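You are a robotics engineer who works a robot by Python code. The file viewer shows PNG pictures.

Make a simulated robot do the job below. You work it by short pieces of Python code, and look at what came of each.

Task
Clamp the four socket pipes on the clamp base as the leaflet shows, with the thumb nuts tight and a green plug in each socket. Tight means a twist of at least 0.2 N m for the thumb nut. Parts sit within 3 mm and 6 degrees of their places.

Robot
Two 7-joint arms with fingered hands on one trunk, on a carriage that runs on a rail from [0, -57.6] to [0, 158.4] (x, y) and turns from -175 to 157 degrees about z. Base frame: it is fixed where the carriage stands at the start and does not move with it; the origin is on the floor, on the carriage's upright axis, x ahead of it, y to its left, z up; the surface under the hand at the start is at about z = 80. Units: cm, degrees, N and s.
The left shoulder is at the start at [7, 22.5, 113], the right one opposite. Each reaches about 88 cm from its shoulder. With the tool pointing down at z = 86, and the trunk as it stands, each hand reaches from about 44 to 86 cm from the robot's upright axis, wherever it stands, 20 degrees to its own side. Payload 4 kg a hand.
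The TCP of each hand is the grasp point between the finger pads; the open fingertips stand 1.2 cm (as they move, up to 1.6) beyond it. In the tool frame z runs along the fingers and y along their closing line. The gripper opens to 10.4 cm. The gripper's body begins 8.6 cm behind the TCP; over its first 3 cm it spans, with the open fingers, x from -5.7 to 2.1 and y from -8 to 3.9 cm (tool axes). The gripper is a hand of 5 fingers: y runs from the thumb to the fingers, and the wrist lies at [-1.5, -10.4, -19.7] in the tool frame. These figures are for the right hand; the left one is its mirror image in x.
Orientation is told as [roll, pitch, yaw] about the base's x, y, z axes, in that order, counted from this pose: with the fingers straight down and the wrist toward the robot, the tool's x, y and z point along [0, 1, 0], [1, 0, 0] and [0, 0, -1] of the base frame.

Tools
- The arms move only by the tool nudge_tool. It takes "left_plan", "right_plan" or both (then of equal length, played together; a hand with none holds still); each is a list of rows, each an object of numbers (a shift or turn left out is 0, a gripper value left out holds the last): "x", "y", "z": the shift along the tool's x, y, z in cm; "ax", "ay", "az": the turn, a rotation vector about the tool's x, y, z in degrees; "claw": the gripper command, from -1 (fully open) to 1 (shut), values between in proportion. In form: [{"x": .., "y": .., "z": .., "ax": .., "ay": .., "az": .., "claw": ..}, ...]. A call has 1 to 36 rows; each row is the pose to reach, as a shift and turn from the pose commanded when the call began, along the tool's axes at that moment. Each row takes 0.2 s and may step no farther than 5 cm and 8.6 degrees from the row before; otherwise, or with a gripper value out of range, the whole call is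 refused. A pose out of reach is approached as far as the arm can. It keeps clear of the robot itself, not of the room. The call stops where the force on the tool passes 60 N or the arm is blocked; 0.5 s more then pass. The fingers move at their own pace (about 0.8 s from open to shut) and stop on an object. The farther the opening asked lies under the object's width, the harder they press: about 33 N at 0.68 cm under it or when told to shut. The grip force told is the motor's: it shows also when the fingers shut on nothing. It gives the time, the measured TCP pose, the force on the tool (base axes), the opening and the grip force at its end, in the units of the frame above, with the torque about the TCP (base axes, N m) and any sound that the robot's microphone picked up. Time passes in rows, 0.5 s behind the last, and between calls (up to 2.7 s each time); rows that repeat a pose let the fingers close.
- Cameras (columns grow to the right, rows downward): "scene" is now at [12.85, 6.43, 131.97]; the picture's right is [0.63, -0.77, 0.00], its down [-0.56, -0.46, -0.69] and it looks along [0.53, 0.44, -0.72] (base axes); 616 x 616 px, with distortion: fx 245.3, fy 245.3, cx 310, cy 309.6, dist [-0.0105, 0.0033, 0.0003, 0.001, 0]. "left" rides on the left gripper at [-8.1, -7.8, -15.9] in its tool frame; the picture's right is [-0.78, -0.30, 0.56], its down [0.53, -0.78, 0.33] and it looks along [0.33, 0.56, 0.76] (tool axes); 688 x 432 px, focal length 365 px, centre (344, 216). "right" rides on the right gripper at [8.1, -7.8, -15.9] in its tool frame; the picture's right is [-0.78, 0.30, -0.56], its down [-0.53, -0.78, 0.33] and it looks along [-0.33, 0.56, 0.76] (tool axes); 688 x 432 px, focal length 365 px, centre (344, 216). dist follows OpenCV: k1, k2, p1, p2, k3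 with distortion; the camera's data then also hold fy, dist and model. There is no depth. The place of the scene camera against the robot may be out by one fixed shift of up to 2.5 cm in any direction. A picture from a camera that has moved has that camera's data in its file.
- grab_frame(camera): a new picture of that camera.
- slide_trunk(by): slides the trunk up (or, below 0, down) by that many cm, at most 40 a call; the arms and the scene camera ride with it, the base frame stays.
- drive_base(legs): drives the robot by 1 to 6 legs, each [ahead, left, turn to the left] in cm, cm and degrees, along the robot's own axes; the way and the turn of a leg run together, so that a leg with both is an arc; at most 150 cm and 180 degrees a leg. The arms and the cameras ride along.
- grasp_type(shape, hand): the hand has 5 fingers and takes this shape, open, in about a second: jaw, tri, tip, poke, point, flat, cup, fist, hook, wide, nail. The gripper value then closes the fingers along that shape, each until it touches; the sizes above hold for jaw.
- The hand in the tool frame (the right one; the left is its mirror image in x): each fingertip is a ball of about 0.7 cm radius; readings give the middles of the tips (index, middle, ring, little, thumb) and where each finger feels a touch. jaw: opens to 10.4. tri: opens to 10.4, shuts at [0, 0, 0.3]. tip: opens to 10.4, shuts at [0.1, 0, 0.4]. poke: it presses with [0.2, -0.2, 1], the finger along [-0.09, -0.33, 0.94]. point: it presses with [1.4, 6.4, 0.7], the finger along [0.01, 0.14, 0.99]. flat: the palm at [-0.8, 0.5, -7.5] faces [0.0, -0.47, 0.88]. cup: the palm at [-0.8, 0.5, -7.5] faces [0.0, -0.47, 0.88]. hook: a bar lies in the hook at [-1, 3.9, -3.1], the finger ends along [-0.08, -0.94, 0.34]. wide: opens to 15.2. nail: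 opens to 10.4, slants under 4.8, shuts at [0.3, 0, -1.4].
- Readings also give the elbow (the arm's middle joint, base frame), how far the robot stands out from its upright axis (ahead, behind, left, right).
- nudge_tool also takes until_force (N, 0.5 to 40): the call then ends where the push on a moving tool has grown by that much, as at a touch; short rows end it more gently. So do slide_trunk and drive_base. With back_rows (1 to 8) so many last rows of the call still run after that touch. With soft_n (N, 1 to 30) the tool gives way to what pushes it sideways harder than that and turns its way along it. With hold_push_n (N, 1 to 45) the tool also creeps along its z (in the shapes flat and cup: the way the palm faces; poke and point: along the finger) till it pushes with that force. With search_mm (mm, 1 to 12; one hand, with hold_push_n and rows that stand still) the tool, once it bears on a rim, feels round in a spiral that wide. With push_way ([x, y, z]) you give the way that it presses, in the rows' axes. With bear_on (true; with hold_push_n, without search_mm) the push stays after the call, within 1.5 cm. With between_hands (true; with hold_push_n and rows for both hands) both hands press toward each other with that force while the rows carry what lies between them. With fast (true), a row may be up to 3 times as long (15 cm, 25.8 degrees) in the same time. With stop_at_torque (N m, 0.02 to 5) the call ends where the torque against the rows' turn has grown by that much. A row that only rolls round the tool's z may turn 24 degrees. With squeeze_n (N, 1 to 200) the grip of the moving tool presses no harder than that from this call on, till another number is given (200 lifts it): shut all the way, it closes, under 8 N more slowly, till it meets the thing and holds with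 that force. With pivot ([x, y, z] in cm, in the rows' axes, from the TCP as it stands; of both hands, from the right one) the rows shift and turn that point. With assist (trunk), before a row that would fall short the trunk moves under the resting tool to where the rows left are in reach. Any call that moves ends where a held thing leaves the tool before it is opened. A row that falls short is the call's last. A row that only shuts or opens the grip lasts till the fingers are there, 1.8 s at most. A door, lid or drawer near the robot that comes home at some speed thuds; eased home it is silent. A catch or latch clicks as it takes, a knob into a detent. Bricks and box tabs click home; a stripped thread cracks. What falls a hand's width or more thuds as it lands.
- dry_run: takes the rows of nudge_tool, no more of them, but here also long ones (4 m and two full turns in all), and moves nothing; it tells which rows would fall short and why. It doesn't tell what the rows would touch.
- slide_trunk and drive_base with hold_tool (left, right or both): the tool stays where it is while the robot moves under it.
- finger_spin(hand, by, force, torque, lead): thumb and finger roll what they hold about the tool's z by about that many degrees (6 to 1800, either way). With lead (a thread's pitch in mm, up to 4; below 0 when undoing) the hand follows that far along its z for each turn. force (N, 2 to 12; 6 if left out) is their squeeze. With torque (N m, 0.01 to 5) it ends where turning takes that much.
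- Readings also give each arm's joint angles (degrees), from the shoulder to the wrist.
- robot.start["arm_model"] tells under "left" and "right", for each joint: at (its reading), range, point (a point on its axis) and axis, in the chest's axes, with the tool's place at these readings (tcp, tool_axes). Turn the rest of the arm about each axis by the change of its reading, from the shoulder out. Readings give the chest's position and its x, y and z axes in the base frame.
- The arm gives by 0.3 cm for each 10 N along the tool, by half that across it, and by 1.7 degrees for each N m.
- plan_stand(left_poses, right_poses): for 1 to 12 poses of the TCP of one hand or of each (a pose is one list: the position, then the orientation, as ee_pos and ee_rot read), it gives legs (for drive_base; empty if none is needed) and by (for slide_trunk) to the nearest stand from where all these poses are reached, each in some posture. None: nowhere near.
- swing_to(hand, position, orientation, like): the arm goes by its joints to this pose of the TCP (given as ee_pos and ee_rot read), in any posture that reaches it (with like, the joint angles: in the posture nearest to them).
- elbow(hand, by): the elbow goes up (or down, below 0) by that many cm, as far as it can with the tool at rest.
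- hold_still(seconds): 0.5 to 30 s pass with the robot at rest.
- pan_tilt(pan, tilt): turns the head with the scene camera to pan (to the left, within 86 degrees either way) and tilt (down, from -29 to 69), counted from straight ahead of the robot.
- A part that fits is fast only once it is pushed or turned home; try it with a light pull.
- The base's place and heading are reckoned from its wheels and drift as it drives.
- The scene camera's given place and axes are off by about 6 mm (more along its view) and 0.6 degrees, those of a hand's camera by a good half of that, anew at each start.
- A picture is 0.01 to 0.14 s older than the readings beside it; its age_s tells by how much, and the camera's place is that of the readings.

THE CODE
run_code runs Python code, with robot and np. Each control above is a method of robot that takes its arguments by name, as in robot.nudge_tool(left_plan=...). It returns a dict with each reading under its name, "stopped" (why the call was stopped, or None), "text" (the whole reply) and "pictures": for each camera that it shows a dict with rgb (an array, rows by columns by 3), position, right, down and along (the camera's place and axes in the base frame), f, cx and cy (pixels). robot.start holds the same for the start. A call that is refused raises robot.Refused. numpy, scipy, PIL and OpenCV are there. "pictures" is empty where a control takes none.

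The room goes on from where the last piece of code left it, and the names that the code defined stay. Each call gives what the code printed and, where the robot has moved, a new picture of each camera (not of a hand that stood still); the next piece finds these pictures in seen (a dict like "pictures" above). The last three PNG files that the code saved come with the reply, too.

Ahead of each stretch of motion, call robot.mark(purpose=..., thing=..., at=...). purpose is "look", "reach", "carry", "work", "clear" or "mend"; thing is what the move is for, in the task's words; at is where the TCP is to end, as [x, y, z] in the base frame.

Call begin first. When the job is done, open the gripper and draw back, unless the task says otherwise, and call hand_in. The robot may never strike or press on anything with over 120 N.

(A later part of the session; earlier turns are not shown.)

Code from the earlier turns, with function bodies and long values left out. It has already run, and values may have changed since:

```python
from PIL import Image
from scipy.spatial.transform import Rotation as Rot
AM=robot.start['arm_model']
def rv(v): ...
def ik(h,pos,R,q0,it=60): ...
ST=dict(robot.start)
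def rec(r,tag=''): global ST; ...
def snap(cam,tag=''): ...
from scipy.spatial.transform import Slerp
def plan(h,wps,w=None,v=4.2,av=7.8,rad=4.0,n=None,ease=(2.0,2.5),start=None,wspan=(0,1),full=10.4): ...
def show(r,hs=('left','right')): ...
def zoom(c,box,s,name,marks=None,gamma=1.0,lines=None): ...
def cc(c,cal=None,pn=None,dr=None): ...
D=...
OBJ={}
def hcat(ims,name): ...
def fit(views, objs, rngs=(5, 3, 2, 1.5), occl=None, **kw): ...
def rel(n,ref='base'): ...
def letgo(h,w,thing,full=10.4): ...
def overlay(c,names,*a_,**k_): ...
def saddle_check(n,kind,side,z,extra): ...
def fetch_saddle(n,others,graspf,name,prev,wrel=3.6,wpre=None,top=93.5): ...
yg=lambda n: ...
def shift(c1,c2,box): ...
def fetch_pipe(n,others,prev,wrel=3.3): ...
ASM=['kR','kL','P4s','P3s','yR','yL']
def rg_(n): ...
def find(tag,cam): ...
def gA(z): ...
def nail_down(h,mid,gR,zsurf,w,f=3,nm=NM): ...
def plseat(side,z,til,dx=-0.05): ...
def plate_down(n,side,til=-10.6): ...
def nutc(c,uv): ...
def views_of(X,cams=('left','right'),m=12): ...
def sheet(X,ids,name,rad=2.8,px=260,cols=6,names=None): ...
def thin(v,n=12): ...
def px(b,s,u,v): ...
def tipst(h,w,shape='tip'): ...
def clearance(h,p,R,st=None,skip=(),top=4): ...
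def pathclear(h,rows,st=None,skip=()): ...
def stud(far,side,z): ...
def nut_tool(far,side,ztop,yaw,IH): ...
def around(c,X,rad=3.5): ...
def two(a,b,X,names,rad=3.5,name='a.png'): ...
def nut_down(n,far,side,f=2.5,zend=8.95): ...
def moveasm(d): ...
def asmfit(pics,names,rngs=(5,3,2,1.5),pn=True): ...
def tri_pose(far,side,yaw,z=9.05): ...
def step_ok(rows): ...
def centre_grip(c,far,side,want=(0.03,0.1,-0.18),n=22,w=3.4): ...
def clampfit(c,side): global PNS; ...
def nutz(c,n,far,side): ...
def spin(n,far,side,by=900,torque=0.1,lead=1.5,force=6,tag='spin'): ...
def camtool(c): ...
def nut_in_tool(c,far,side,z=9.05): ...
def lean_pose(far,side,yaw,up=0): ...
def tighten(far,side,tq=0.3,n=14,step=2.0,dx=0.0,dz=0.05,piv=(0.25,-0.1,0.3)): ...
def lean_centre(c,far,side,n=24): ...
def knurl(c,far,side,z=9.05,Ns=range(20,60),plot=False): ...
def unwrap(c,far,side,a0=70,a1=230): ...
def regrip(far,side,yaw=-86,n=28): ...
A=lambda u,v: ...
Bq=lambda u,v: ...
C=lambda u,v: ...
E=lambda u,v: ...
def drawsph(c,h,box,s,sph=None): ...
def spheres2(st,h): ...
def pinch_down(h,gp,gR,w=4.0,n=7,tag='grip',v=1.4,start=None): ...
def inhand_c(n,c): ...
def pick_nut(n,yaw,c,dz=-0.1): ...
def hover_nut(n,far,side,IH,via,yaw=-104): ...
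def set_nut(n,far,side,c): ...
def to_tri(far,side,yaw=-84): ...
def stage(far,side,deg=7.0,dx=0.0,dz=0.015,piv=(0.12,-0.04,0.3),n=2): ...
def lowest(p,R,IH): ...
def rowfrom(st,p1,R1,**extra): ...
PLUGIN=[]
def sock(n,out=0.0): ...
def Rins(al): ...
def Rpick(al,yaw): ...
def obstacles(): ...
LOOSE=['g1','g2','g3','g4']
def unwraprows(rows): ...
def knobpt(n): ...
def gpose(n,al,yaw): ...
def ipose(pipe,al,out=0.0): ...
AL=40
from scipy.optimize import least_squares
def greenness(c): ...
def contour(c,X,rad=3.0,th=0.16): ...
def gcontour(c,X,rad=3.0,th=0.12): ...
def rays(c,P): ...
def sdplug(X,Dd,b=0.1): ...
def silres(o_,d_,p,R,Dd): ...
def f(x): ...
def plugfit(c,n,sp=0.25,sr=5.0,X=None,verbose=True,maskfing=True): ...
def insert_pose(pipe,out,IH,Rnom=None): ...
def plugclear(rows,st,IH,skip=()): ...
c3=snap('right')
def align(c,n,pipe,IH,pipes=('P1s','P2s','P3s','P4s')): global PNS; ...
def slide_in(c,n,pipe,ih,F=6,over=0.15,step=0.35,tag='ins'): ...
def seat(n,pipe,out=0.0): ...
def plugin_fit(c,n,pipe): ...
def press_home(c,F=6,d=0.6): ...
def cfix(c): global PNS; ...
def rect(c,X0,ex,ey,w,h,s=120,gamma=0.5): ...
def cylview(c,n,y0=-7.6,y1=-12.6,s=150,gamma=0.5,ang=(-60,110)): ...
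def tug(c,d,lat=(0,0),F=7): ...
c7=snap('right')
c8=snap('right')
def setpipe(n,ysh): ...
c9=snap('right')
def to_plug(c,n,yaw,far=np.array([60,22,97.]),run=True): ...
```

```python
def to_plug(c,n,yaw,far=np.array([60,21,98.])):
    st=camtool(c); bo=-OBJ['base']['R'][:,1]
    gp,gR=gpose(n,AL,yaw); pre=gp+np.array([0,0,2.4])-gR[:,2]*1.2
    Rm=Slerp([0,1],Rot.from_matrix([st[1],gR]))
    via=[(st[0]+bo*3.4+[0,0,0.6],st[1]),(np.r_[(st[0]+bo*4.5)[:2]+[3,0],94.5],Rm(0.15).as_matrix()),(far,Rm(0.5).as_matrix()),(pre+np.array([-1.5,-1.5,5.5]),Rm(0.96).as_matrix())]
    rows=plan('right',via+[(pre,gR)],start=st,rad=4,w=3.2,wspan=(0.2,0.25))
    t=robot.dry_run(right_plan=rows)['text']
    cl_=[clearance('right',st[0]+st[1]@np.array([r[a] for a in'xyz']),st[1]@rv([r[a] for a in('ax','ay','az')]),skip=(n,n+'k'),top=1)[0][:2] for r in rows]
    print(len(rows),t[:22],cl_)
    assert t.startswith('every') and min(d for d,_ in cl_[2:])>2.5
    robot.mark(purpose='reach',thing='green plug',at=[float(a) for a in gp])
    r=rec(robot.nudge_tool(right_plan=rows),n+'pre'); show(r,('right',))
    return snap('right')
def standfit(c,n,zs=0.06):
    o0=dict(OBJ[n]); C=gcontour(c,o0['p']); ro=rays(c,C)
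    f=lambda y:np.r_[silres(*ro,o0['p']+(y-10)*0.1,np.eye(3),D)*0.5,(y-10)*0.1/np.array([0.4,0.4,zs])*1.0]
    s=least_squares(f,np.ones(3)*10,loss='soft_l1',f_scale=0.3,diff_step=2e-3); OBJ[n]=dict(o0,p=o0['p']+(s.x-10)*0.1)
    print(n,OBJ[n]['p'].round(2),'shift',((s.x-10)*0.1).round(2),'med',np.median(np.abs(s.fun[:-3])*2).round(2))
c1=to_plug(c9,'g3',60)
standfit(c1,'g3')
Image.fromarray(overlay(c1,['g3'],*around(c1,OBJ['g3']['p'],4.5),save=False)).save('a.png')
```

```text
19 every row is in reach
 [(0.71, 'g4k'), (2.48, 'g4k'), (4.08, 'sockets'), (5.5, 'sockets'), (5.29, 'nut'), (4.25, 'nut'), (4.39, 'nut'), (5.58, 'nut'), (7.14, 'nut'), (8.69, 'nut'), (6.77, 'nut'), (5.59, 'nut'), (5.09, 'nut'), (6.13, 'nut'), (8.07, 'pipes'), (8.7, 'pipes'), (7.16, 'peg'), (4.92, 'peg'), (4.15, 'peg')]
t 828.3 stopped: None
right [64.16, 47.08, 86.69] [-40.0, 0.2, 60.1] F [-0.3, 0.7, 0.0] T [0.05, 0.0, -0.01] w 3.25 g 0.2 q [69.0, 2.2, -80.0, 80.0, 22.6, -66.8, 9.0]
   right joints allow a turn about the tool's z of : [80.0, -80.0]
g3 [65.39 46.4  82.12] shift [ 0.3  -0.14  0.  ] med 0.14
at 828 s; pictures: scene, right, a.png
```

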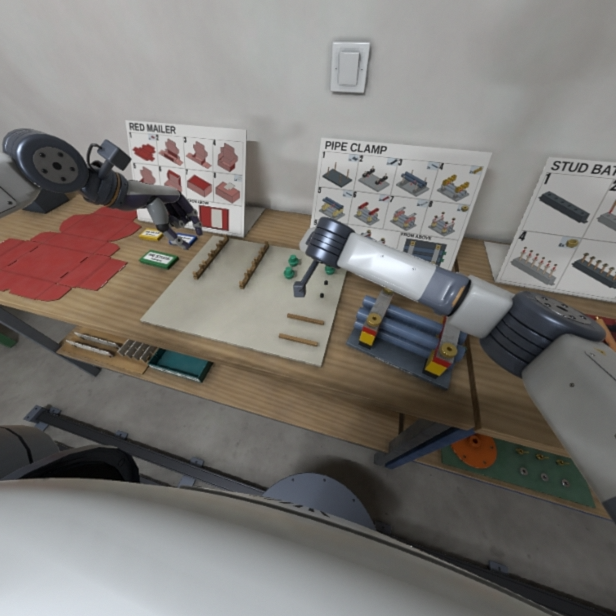

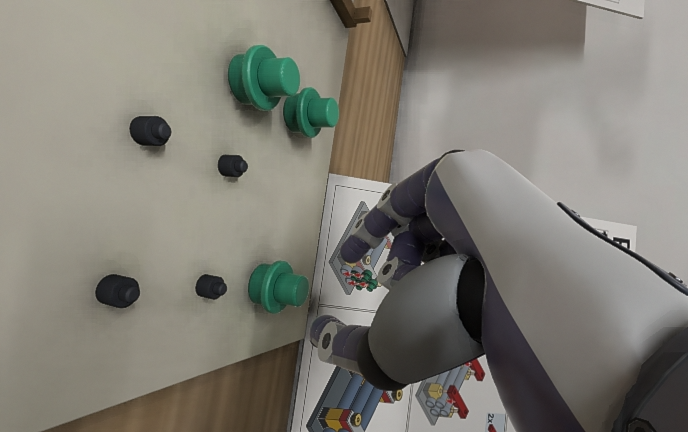

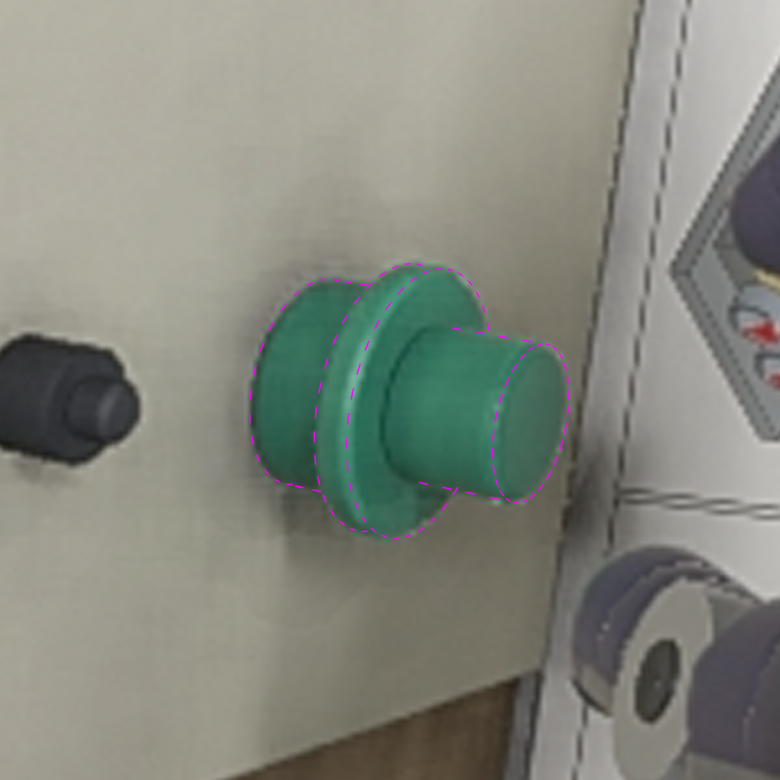

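```python
TP=np.array([0.06,0.08,0.28])
def take(c,n,yaw):
    gp,gR=gpose(n,AL,yaw)
    robot.mark(purpose='reach',thing='green plug',at=[float(a) for a in gp])
    r=pinch_down('right',gp,gR,w=3.2,n=10,tag=n+'grip',start=camtool(c))
    c2=snap('right'); plugfit(c2,n); ih=inhand_c(n,c2); print('knob pt in tool',(ih[0]+ih[1][:,2]*1.24).round(2),'axis',ih[1][:,2].round(3))
    Image.fromarray(overlay(c2,[n],*around(c2,OBJ[n]['p'],3.5),save=False)).save('a.png')
    return c2,ih
c2,IH=take(c1,'g3',60)
```

```text
7 rows t 831.0 stopped: None
right [65.33, 46.32, 83.47] [-39.9, 0.1, 60.1] F [-0.1, 1.5, 0.4] T [-0.01, -0.01, -0.03] w 1.58 g 9.0 q [66.4, 2.7, -80.9, 76.5, 20.5, -62.1, 8.8]
   left_mean force : [-0.15, 0.11, -0.06]
   right_mean force : [0.03, 0.03, 0.22]
   right_touch : [[0.31, 0.87, 0.29], None, None, None, [0.14, -0.87, 0.2]]
   right joints allow a turn about the tool's z of : [70.0, -80.0]
[[0.15, 1.31, 0.39], [-0.84, -0.27, -4.89], [-2.54, -0.65, -5.62], [-3.58, -0.74, -6.39], [0.0, -1.43, 0.19]]
fit g3 [-0.05  0.1   0.02 -0.55 -0.32] sd [0.06 0.01 0.03 0.45 1.08] n 159 med 0.14
knob pt in tool [0.11 0.13 0.18] axis [-0.63  0.01 -0.77]
at 831 s; pictures: scene, right, a.png
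```

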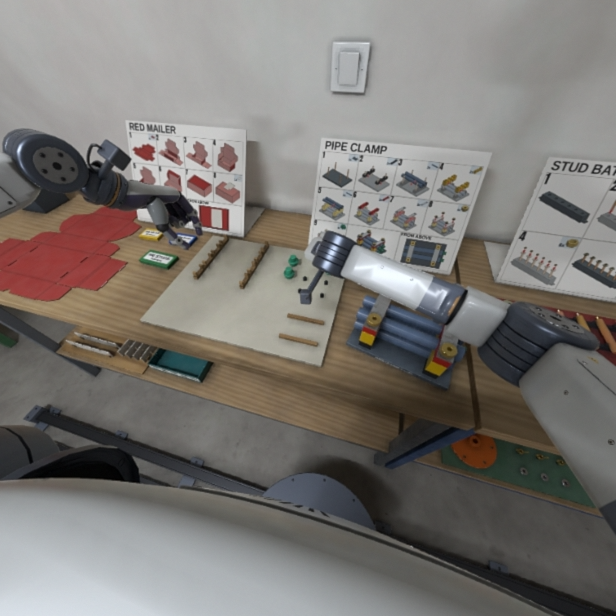

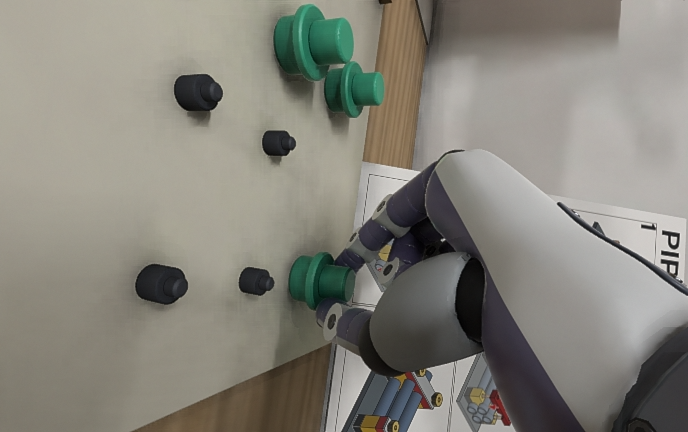

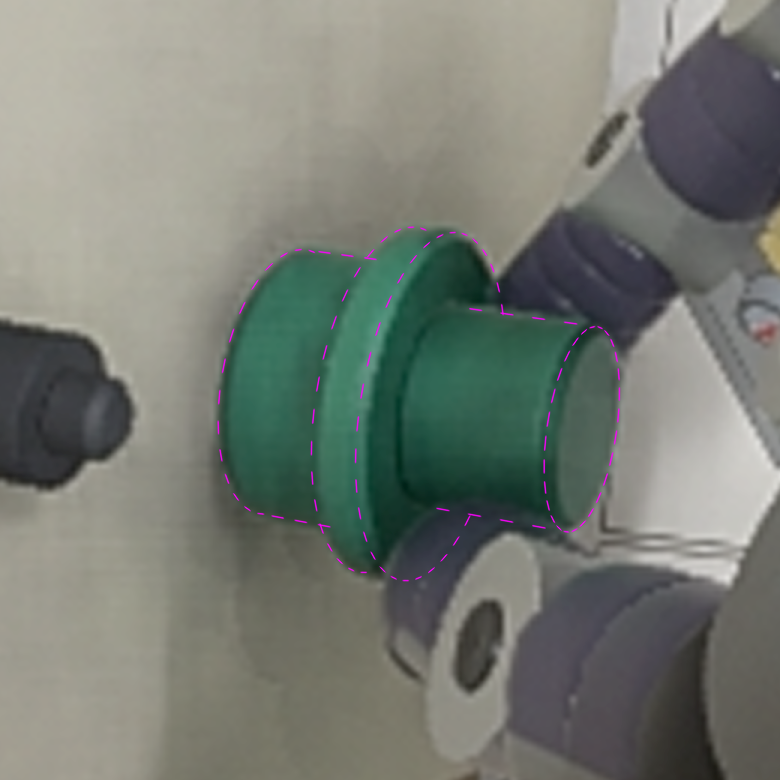

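```python
def to_socket(c,n,pipe,IH,far=np.array([62,19,97.]),run=True):
    st=camtool(c); bo=-OBJ['base']['R'][:,1]
    ip,iR=insert_pose(pipe,2.1,IH); ip=ip+[0,0,0.1]
    Rm=Slerp([0,1],Rot.from_matrix([st[1],iR]))
    via=[(st[0]+[-0.5,-0.5,8.0],Rm(0.02).as_matrix()),(far,Rm(0.55).as_matrix()),(np.r_[(ip+bo*3.6)[:2]+[3,0],max(ip[2]+7,92)],Rm(0.92).as_matrix()),(ip+bo*1.8+[0,0,0.9],iR)]
    rows=plan('right',via+[(ip,iR)],start=st,rad=3.5)
    t=robot.dry_run(right_plan=rows)['text']; sk=(n,n+'k')
    cl_=[clearance('right',st[0]+st[1]@np.array([r[a] for a in'xyz']),st[1]@rv([r[a] for a in('ax','ay','az')]),skip=sk,top=1)[0][:2] for r in rows]
    pl=[plugclear([r],st,IH,sk)[0][:2] for r in rows]
    print(len(rows),t[:22],cl_); print(pl)
    assert t.startswith('every') and min(d for d,_ in cl_[1:-3])>2.2 and min(d for d,_ in pl[2:-3])>2.2 and min(d for d,_ in cl_[-3:])>1.0
    if n in LOOSE: LOOSE.remove(n)
    robot.mark(purpose='carry',thing='green plug',at=[float(a) for a in insert_pose(pipe,0,IH)[0]])
    r=rec(robot.nudge_tool(right_plan=rows),n+'carry'); show(r,('right',))
    c3=snap('right'); ih=align(c3,n,pipe,IH)
    Image.fromarray(overlay(c3,[n]+PLUGIN+ASM+['base'],*around(c3,sock(pipe),5),save=False)).save('a.png')
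    return c3,ih
c3,IH3=to_socket(c2,'g3','P4s',IH)
```

```text
20 every row is in reach
 [(3.05, 'mat'), (6.19, 'peg'), (9.08, 'peg'), (9.07, 'pipes'), (7.55, 'nut'), (6.47, 'nut'), (6.64, 'nut'), (7.36, 'nut'), (8.64, 'nut'), (9.67, 'nut'), (8.45, 'nut'), (6.01, 'nut'), (3.69, 'nut'), (3.31, 'nut'), (4.37, 'nut'), (5.23, 'sockets'), (5.02, 'sockets'), (3.35, 'block'), (2.31, 'g4k'), (1.6, 'g4k')]
[(1.14, 'mat'), (4.59, 'peg'), (7.07, 'peg'), (8.33, 'peg'), (9.34, 'pipes'), (7.48, 'nut'), (6.56, 'nut'), (6.91, 'nut'), (7.77, 'nut'), (9.43, 'nut'), (8.76, 'nut'), (5.94, 'nut'), (3.44, 'nut'), (1.75, 'nut'), (2.65, 'nut'), (3.57, 'sockets'), (3.19, 'sockets'), (2.39, 'g4k'), (1.36, 'sockets'), (0.54, 'sockets')]
Traceback (most recent call last):
  File "code208", line 18, in <module>
    c3,IH3=to_socket(c2,'g3','P4s',IH)
           ~~~~~~~~~^^^^^^^^^^^^^^^^^^
  File "code208", line 11, in to_socket
    assert t.startswith('every') and min(d for d,_ in cl_[1:-3])>2.2 and min(d for d,_ in pl[2:-3])>2.2 and min(d for d,_ in cl_[-3:])>1.0
           ^^^^^^^^^^^^^^^^^^^^^^^^^^^^^^^^^^^^^^^^^^^^^^^^^^^^^^^^^^^^^^^^^^^^^^^^^^^^^^^^^^^^^^^^^^^^^^^^^^^^^^^^^^^^^^^^^^^^^^^^^^^^^^^
AssertionError
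at 831 s; pictures: scene
```

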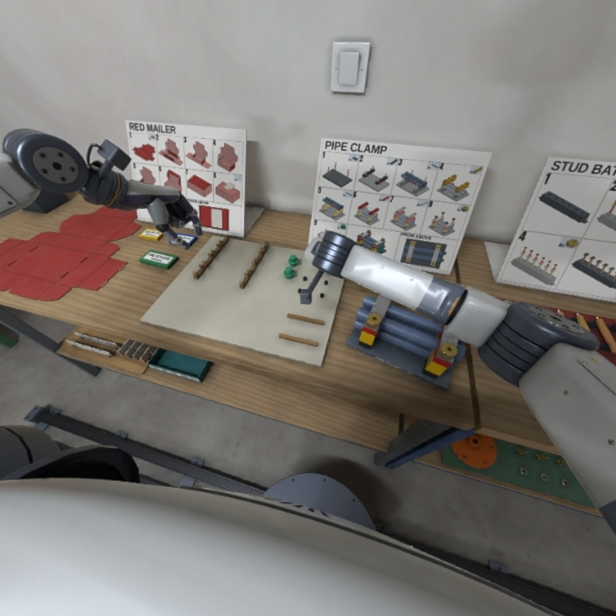

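```python
def to_socket(c,n,pipe,IH,far=np.array([62,17,97.]),run=True):
    st=camtool(c); bo=-OBJ['base']['R'][:,1]
    ip,iR=insert_pose(pipe,2.1,IH); ip=ip+[0,0,0.1]
    Rm=Slerp([0,1],Rot.from_matrix([st[1],iR]))
    via=[(st[0]+[-0.5,-0.5,8.0],Rm(0.02).as_matrix()),(far,Rm(0.55).as_matrix()),(np.r_[(ip+bo*4.2)[:2]+[3,0],93.5],Rm(0.92).as_matrix()),(ip+bo*1.8+[0,0,0.9],iR)]
    rows=plan('right',via+[(ip,iR)],start=st,rad=3.5)
    t=robot.dry_run(right_plan=rows)['text']; sk=(n,n+'k')
    cl_=[clearance('right',st[0]+st[1]@np.array([r[a] for a in'xyz']),st[1]@rv([r[a] for a in('ax','ay','az')]),skip=sk,top=1)[0][:2] for r in rows]
    pl=[plugclear([r],st,IH,sk)[0][:2] for r in rows]
    print(len(rows),t[:22],cl_); print(pl)
    assert t.startswith('every') and min(d for d,_ in cl_[1:-3])>2.2 and min(d for d,_ in pl[2:-3])>2.2 and min(d for d,_ in cl_[-3:])>1.0
    if n in LOOSE: LOOSE.remove(n)
    robot.mark(purpose='carry',thing='green plug',at=[float(a) for a in insert_pose(pipe,0,IH)[0]])
    r=rec(robot.nudge_tool(right_plan=rows),n+'carry'); show(r,('right',))
    c3=snap('right'); ih=align(c3,n,pipe,IH)
    Image.fromarray(overlay(c3,[n]+PLUGIN+ASM+['base'],*around(c3,sock(pipe),5),save=False)).save('a.png')
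    return c3,ih
c3,IH3=to_socket(c2,'g3','P4s',IH)
```

```text
20 every row is in reach
 [(3.08, 'mat'), (6.27, 'peg'), (9.13, 'peg'), (8.93, 'pipes'), (7.13, 'nut'), (6.31, 'nut'), (6.92, 'nut'), (7.92, 'nut'), (9.8, 'nut'), (9.38, 'nut'), (8.36, 'nut'), (6.04, 'nut'), (4.46, 'nut'), (5.0, 'nut'), (6.16, 'nut'), (6.64, 'sockets'), (5.39, 'sockets'), (3.33, 'block'), (2.32, 'g4k'), (1.6, 'g4k')]
[(1.17, 'mat'), (4.66, 'peg'), (7.13, 'peg'), (8.43, 'mat'), (8.88, 'nut'), (7.06, 'nut'), (6.58, 'nut'), (7.29, 'nut'), (8.7, 'nut'), (9.73, 'nut'), (8.3, 'nut'), (5.89, 'nut'), (3.7, 'nut'), (3.15, 'nut'), (4.44, 'nut'), (5.0, 'sockets'), (3.56, 'sockets'), (2.54, 'g4k'), (1.37, 'sockets'), (0.54, 'sockets')]
t 835.6 stopped: None
right [42.2, 12.4, 83.42] [50.3, 0.1, -14.1] F [0.5, -0.3, -0.5] T [0.03, 0.02, 0.01] w 1.4 g 10.0 q [47.0, 88.5, -87.4, 131.4, -17.1, -16.9, 150.2]
   right_touch : [[0.32, 0.99, 0.26], None, None, None, [0.32, -0.82, 0.16]]
   right joints allow a turn about the tool's z of : [180.0, 0.0]
(813, 0.3956911085410818) [ 0.1   0.08  0.03 -0.14  0.14 -0.08]
fit g3 [-0.16 -0.08  0.5   0.57 -1.  ] sd [0.05 0.04 0.08 0.62 1.91] n 191 med 0.55
knob in tool [ 0.43 -0.03 -0.23] axis [-0.63 -0.01 -0.78]
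flange centre - socket end (base axes) [-0.12 -2.3   0.66] axis [-0.02 -1.    0.02]
at 836 s; pictures: scene, right, a.png
```

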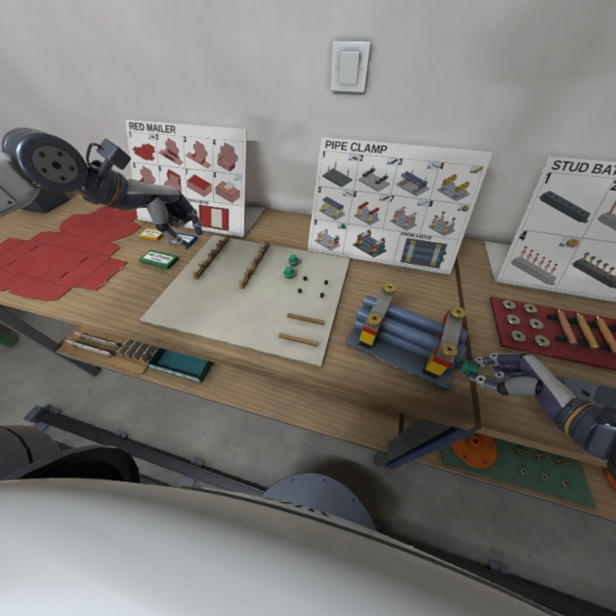

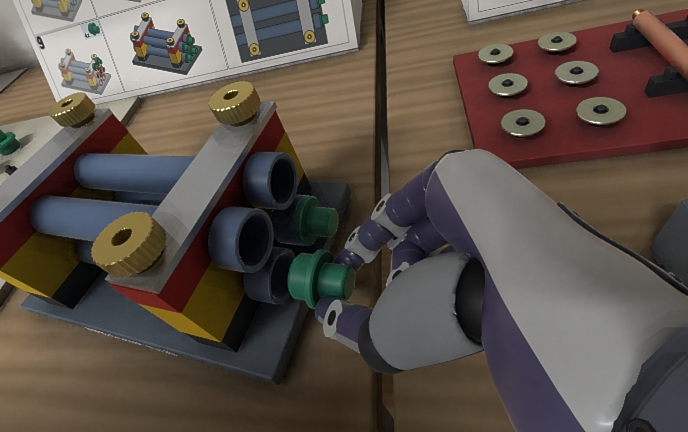

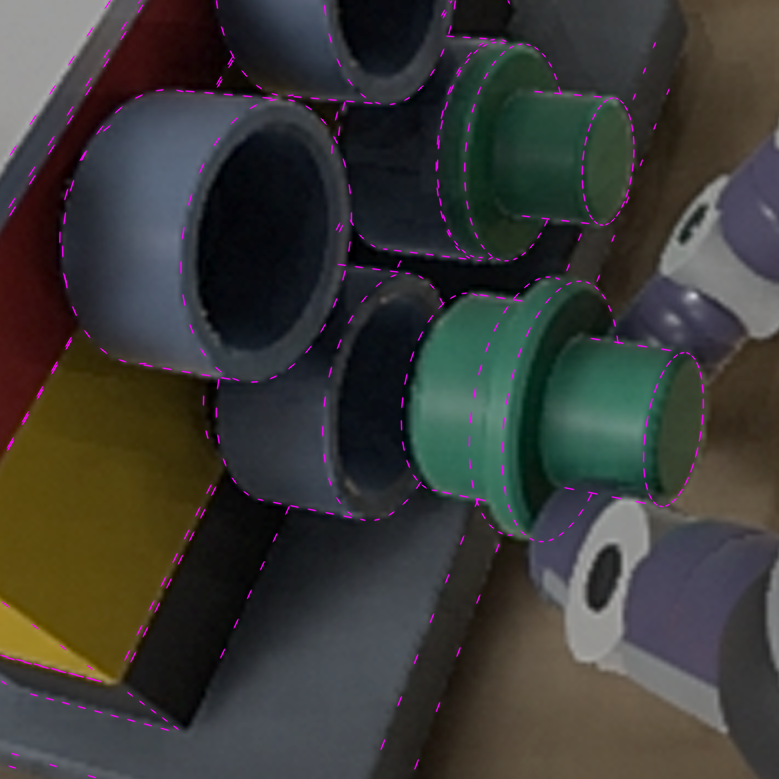

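```python
tp,tR=camtool(c3); OBJ['g3']=dict(OBJ['g3'],p=tp+tR@IH[0],R=tR@IH[1])
b=((275,235,375,335),7.8)
C2=gcontour(c2,camtool(c2)[0]+camtool(c2)[1]@IH[0]); C3=gcontour(c3,OBJ['g3']['p'])
hcat([zoom(c2,*b,None,gamma=0.7,lines=[C2]),zoom(c3,*b,None,gamma=0.7,lines=[C2,(C3,(255,255,0))])],'a.png')
print(np.round(c2['st']['right_fingertips'],2)[[0,4]],np.round(c3['st']['right_fingertips'],2)[[0,4]])
Rb=OBJ['base']['R']; print((Rb.T@(OBJ['g3']['p']-sock('P4s'))).round(2))
```

```text
[[ 0.15  1.31  0.39]
 [ 0.   -1.43  0.19]] [[ 0.15  1.31  0.39]
 [ 0.1  -1.32  0.33]]
[ 0.02 -2.19  0.16]
at 836 s; pictures: a.png
```

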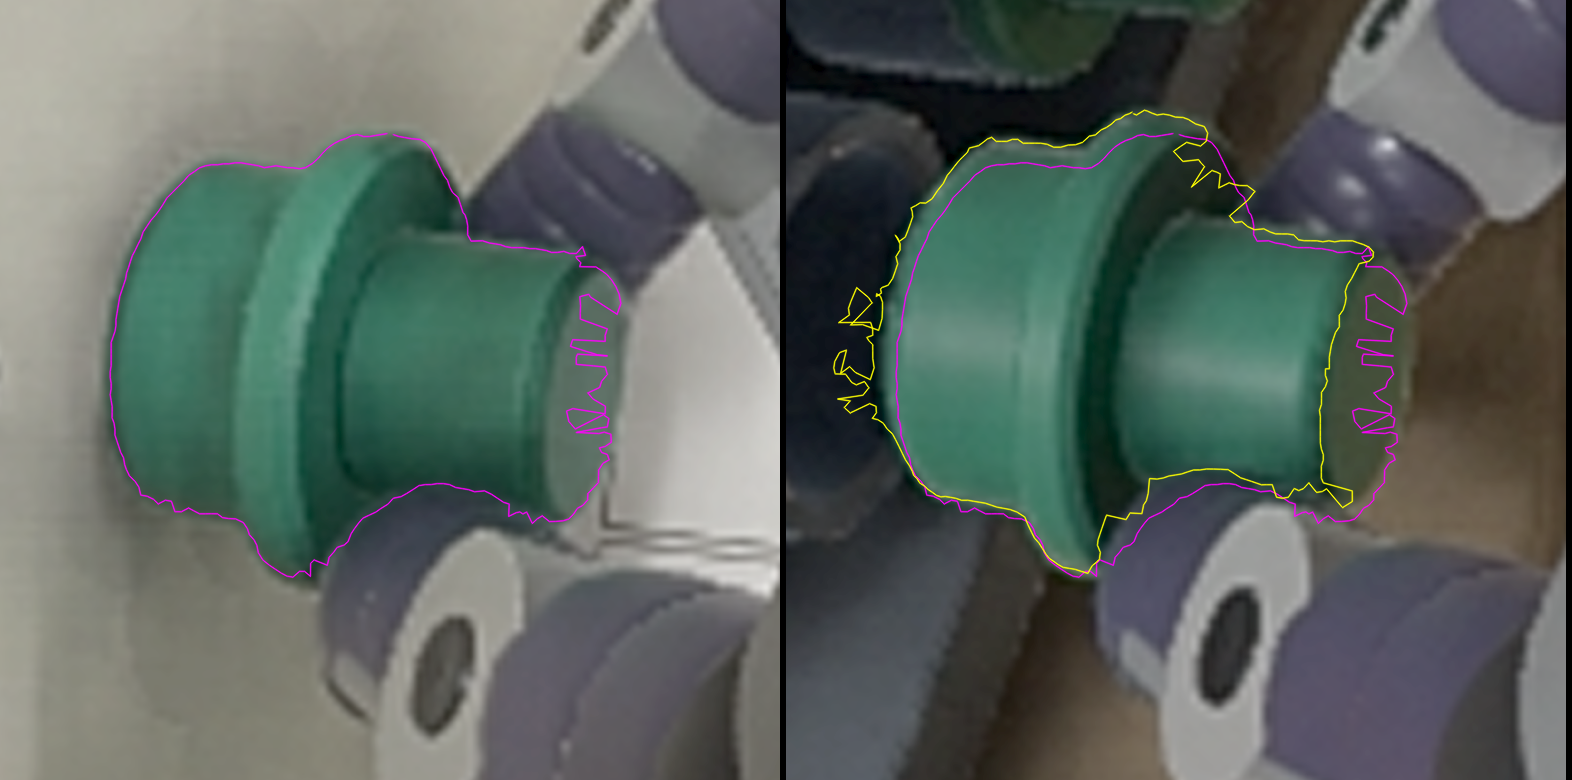

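```python
def edgefit(c,n,IH,pipe,shift=(0,0,0)):
    tp,tR=camtool(c); OBJ[n]=dict(OBJ[n],p=tp+tR@(IH[0]+np.array(shift)),R=tR@IH[1]); p0=OBJ[n]['p'].copy()
    v=p0-cc(c)['position']; v/=np.linalg.norm(v)
    out=fit([(c,[n])],{n:np.array([0.06,0.06,0.03,1.5,1.5,1.5])},rngs=(3,2,1.5),occl=[])
    d=OBJ[n]['p']-p0; OBJ[n]['p']=OBJ[n]['p']-v*(d@v)*0.7
    ih=inhand_c(n,c); Rb=OBJ['base']['R']
    print(out[1:],'ray shift',round(d@v,2),'knob in tool',(ih[0]+ih[1][:,2]*1.24).round(2),'axis',ih[1][:,2].round(3))
    print('flange centre - socket end (base axes)',(Rb.T@(OBJ[n]['p']-sock(pipe))).round(2),'axis',(Rb.T@OBJ[n]['R'][:,2]).round(3))
    return ih
# check the near lower pipe too
print(rel('P4s')[0].round(2)); bk=dict(OBJ['P4s'])
out=fit([(c3,['P4s','P2s'])],{'P4s':np.array([0.04,0.15,0.02,1e-3,1e-3,1e-3])},rngs=(3,2,1.5),occl=ASM+['base','g3','g4']); print(out,rel('P4s')[0].round(2))
IH3=edgefit(c3,'g3',IH,'P4s',(0.03,0.07,0.04))
Image.fromarray(overlay(c3,['g3']+PLUGIN+ASM+['base'],*around(c3,sock('P4s',1),3.5),save=False)).save('a.png')
```

```text
[-2.01 -8.71  1.87]
({('o', 'P4s'): array([0.02, 0.02, 0.02, 0.  , 0.  , 0.  ])}, 123, 0.3286842885471999) [-2.   -8.72  1.87]
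(68, 0.3974983223212204) ray shift -0.0 knob in tool [0.11 0.2  0.26] axis [-0.66  0.01 -0.75]
flange centre - socket end (base axes) [ 0.07 -2.11  0.16] axis [ 0.01 -1.   -0.03]
at 836 s; pictures: a.png
```

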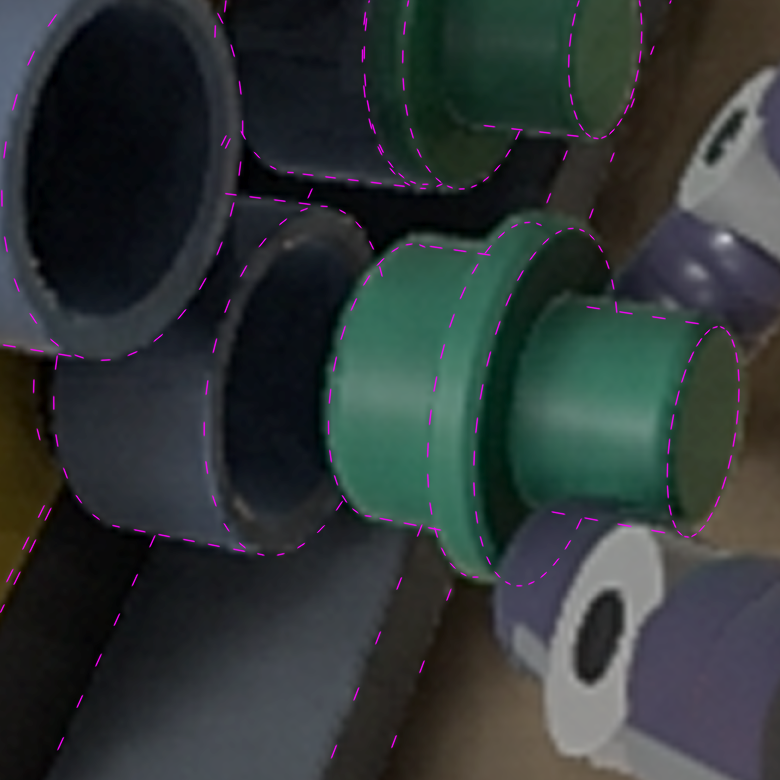

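```python
def mixIH(a,b):
    return b[0],Slerp([0,1],Rot.from_matrix([a[1],b[1]]))(0.5).as_matrix()
def push_in(c,n,pipe,ih,F=7,tag='ins'):
    st=camtool(c); b=-OBJ['base']['R'][:,1]; d0=(st[0]+st[1]@ih[0]-sock(pipe))@b
    _,R=insert_pose(pipe,0,ih,st[1]); over=(-8.38-rel(pipe)[0][1])+0.65
    outs=np.r_[np.linspace(d0,0.1,int(np.ceil(d0/0.35))+1)[1:],np.linspace(0.1,-over,int(np.ceil((over+0.1)/0.16))+1)[1:]]
    rows=[rowfrom(st,sock(pipe)+b*o-R@ih[0],R) for o in outs]
    t=robot.dry_run(right_plan=rows)['text']; assert t.startswith('every'),t
    robot.mark(purpose='work',thing='green plug',at=[float(a) for a in sock(pipe)-R@ih[0]])
    r=rec(robot.nudge_tool(right_plan=rows,until_force=F),tag); print(len(rows),'rows',end=' '); show(r,('right',)); print('F in base axes',(OBJ['base']['R'].T@r['right_wrist_force']).round(1))
    return r
print(AM['right']['range'])
IH3=mixIH(IH,IH3)
r=push_in(c3,'g3','P4s',IH3)
PLUGIN.append('g3'); seat('g3','P4s')
c4=snap('right'); cfix(c4); tp,tR=camtool(c4); print('by hand',(Rb.T@(tp+tR@IH3[0]-OBJ['base']['p'])).round(2))
Image.fromarray(np.vstack([np.hstack([cylview(c,'P4s',ang=(-10,130)),cylview(c,'P3s',ang=(-30,120))]) for c in(c3,c4)])).save('a.png')
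```

```text
[[-66.0, 170.0], [-23.0, 147.0], [-147.0, 147.0], [2.0, 144.0], [-164.0, 164.0], [-115.0, 115.0], [-172.0, 172.0]]
14 rows t 837.9 stopped: stopped in row 9 (right hand): the force on the tool changed by as much as was asked; the commanded pose now lies on the row's line, as far along as the tool got
right [42.61, 13.86, 83.19] [49.9, -0.2, -14.6] F [-0.7, -3.7, -1.3] T [0.01, 0.0, 0.0] w 1.41 g 10.2 q [47.2, 85.6, -87.2, 132.5, -12.8, -21.6, 145.5]
   right_touch : [[0.25, 0.93, 0.3], None, None, None, [0.15, -0.78, 0.21]]
   right joints allow a turn about the tool's z of : [170.0, 0.0]
   stopped in row 9 (right hand) : the force on the tool changed by as much as was asked; the commanded pose now lies on the row's line, as far along as the tool got
F in base axes [ 0.2 -3.8 -1.3]
(546, 0.48196701023183613) [ 0.1   0.03  0.    0.09  0.08 -0.04]
by hand [ -1.89 -10.7    1.75]
at 838 s; pictures: scene, right, a.png
```

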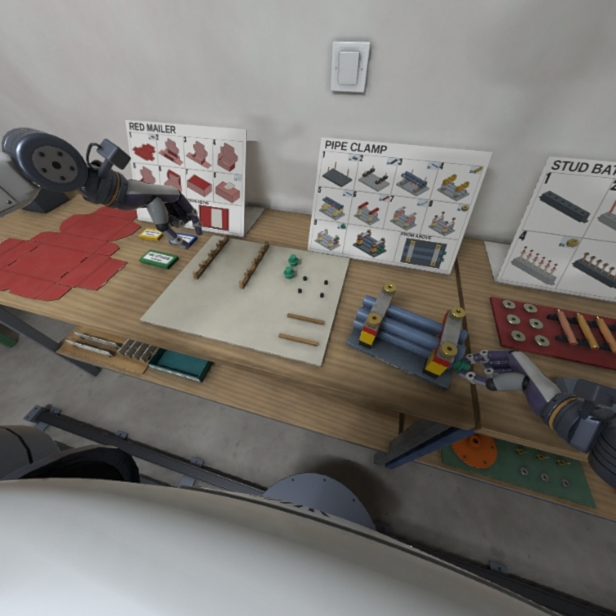

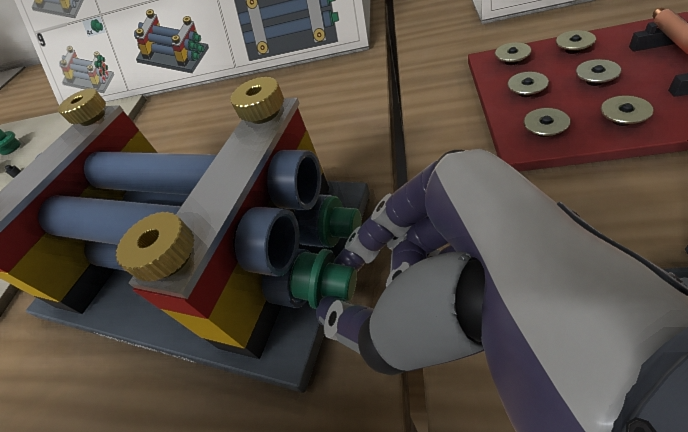

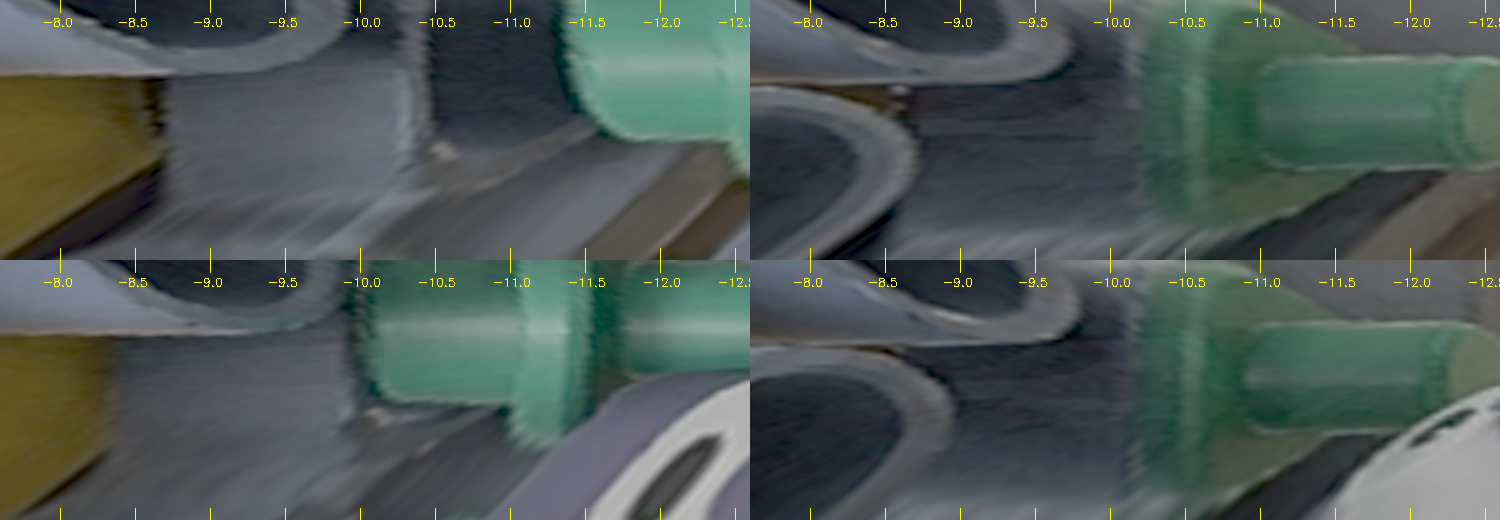

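```python
PLUGIN.remove('g3'); setpipe('P4s',-8.34)
out=fit([(c4,['P4s','P2s'])],{'P4s':np.array([0.04,0.15,0.02,1e-3,1e-3,1e-3])},rngs=(3,2,1.5),occl=ASM+['base','g3','g4']); print(out,rel('P4s')[0].round(2))
IH4=edgefit(c4,'g3',IH3,'P4s',IH3[1][:,2]*0.2)
IH4=edgefit(c4,'g3',IH4,'P4s')
b=around(c4,sock('P4s',1),3.2)
hcat([overlay(c4,['g3']+PLUGIN+ASM+['base'],*b,save=False),zoom(c4,*b,None,gamma=0.55)],'a.png')
cs=snap('scene'); zoom(cs,(435,335,495,395),13,'b.png',gamma=0.7)
b=((275,235,375,335),7.8)
hcat([zoom(c3,*b,None,gamma=0.7,lines=[C2]),zoom(c4,*b,None,gamma=0.7,lines=[C2])],'c.png')
```

```text
({('o', 'P4s'): array([0.02, 0.02, 0.02, 0.  , 0.  , 0.  ])}, 118, 0.45672180544147906) [-2.03 -8.35  1.87]
(62, 0.43632778902631497) ray shift 0.01 knob in tool [-0.02  0.19  0.15] axis [-0.69  0.   -0.73]
flange centre - socket end (base axes) [ 0.13 -0.98 -0.12] axis [-0.01 -1.   -0.06]
(64, 0.3027468454927337) ray shift 0.0 knob in tool [-0.04  0.2   0.18] axis [-0.71  0.01 -0.71]
flange centre - socket end (base axes) [ 0.13 -0.97 -0.11] axis [-0.   -1.   -0.09]
at 838 s; pictures: a.png, b.png, c.png
```

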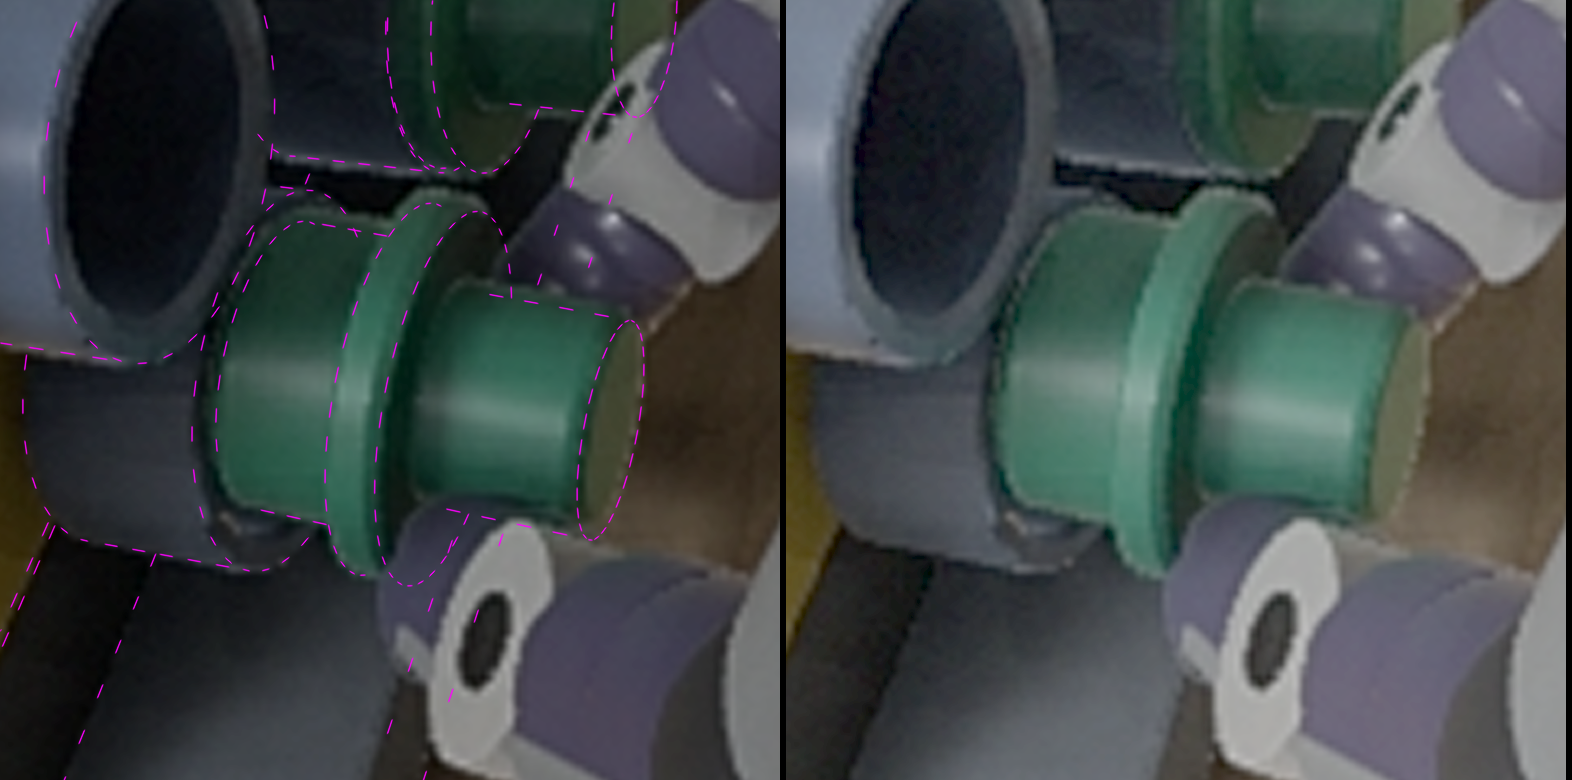

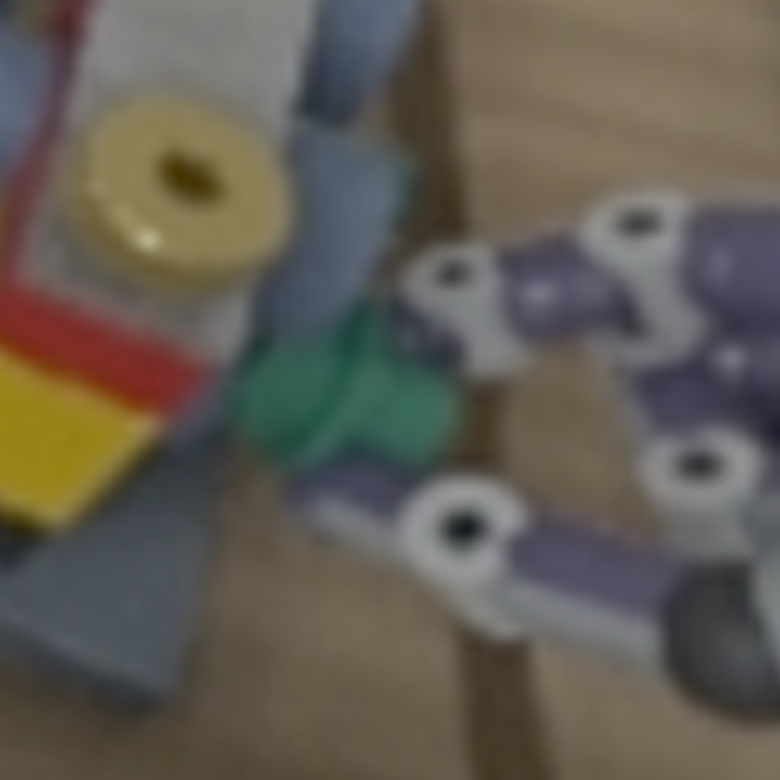

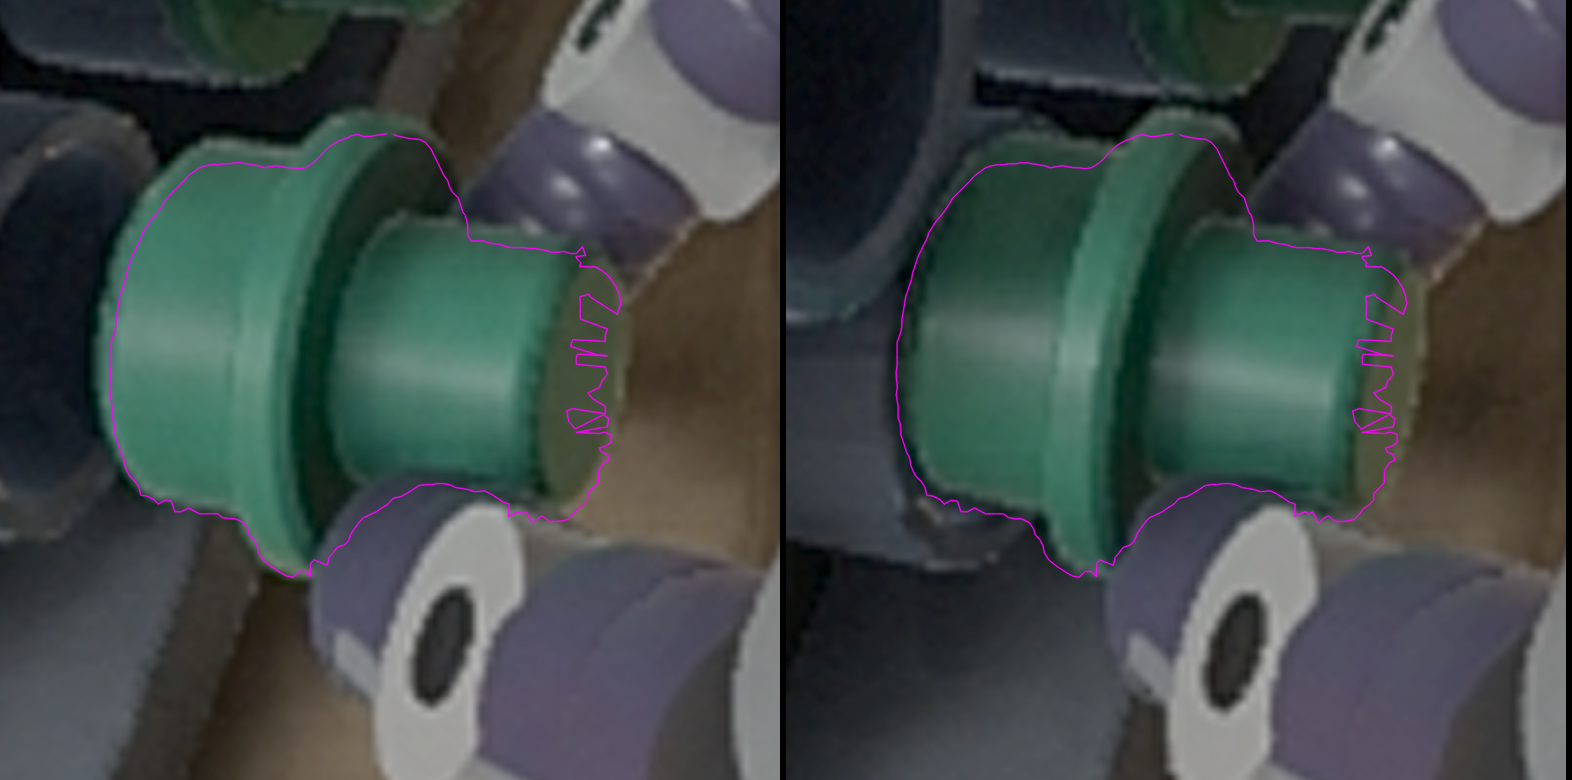

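```python
st=camtool(c4)
rows=[rowfrom(st,st[0]+Rb@np.array(d),st[1]) for d in ([-0.05,-0.25,0],[-0.16,-0.45,0.0])]
robot.mark(purpose='mend',thing='green plug',at=[float(a) for a in st[0]+Rb@np.array([-0.16,-0.45,0])])
r=rec(robot.nudge_tool(right_plan=rows),'off'); show(r,('right',))
c5=snap('right'); cfix(c5)
out=fit([(c5,['P4s','P2s'])],{'P4s':np.array([0.04,0.15,0.02,1e-3,1e-3,1e-3])},rngs=(3,2,1.5),occl=ASM+['base','g3','g4']); print(rel('P4s')[0].round(2))
IH5=edgefit(c5,'g3',mixIH(IH3,IH4),'P4s',-IH3[1][:,2]*0.08)
IH5=edgefit(c5,'g3',IH5,'P4s')
b=around(c5,sock('P4s',1),3.2)
hcat([overlay(c5,['g3']+PLUGIN+ASM+['base'],*b,save=False),zoom(c5,*b,None,gamma=0.55)],'a.png')
```

```text
t 838.7 stopped: None
right [42.34, 13.7, 83.1] [49.9, -0.2, -14.5] F [-0.5, 0.3, 0.2] T [0.05, 0.01, 0.0] w 1.48 g 10.1 q [46.7, 86.4, -87.1, 132.8, -14.1, -20.8, 146.7]
   right_touch : [[0.31, 0.87, 0.3], None, None, None, [0.43, -0.81, 0.24]]
   right joints allow a turn about the tool's z of : [170.0, 0.0]
(554, 0.48425794928614563) [-0.01 -0.01  0.09  0.29  0.12 -0.09]
[-2.02 -8.42  1.87]
(58, 0.3992802358655303) ray shift 0.02 knob in tool [0.13 0.2  0.22] axis [-0.66  0.01 -0.75]
flange centre - socket end (base axes) [-0.11 -1.03  0.02] axis [-0.   -1.   -0.02]
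(59, 0.3996877354870522) ray shift -0.0 knob in tool [0.14 0.2  0.22] axis [-0.66  0.01 -0.75]
flange centre - socket end (base axes) [-0.11 -1.03  0.03] axis [-0.   -1.   -0.02]
at 839 s; pictures: scene, right, a.png
```

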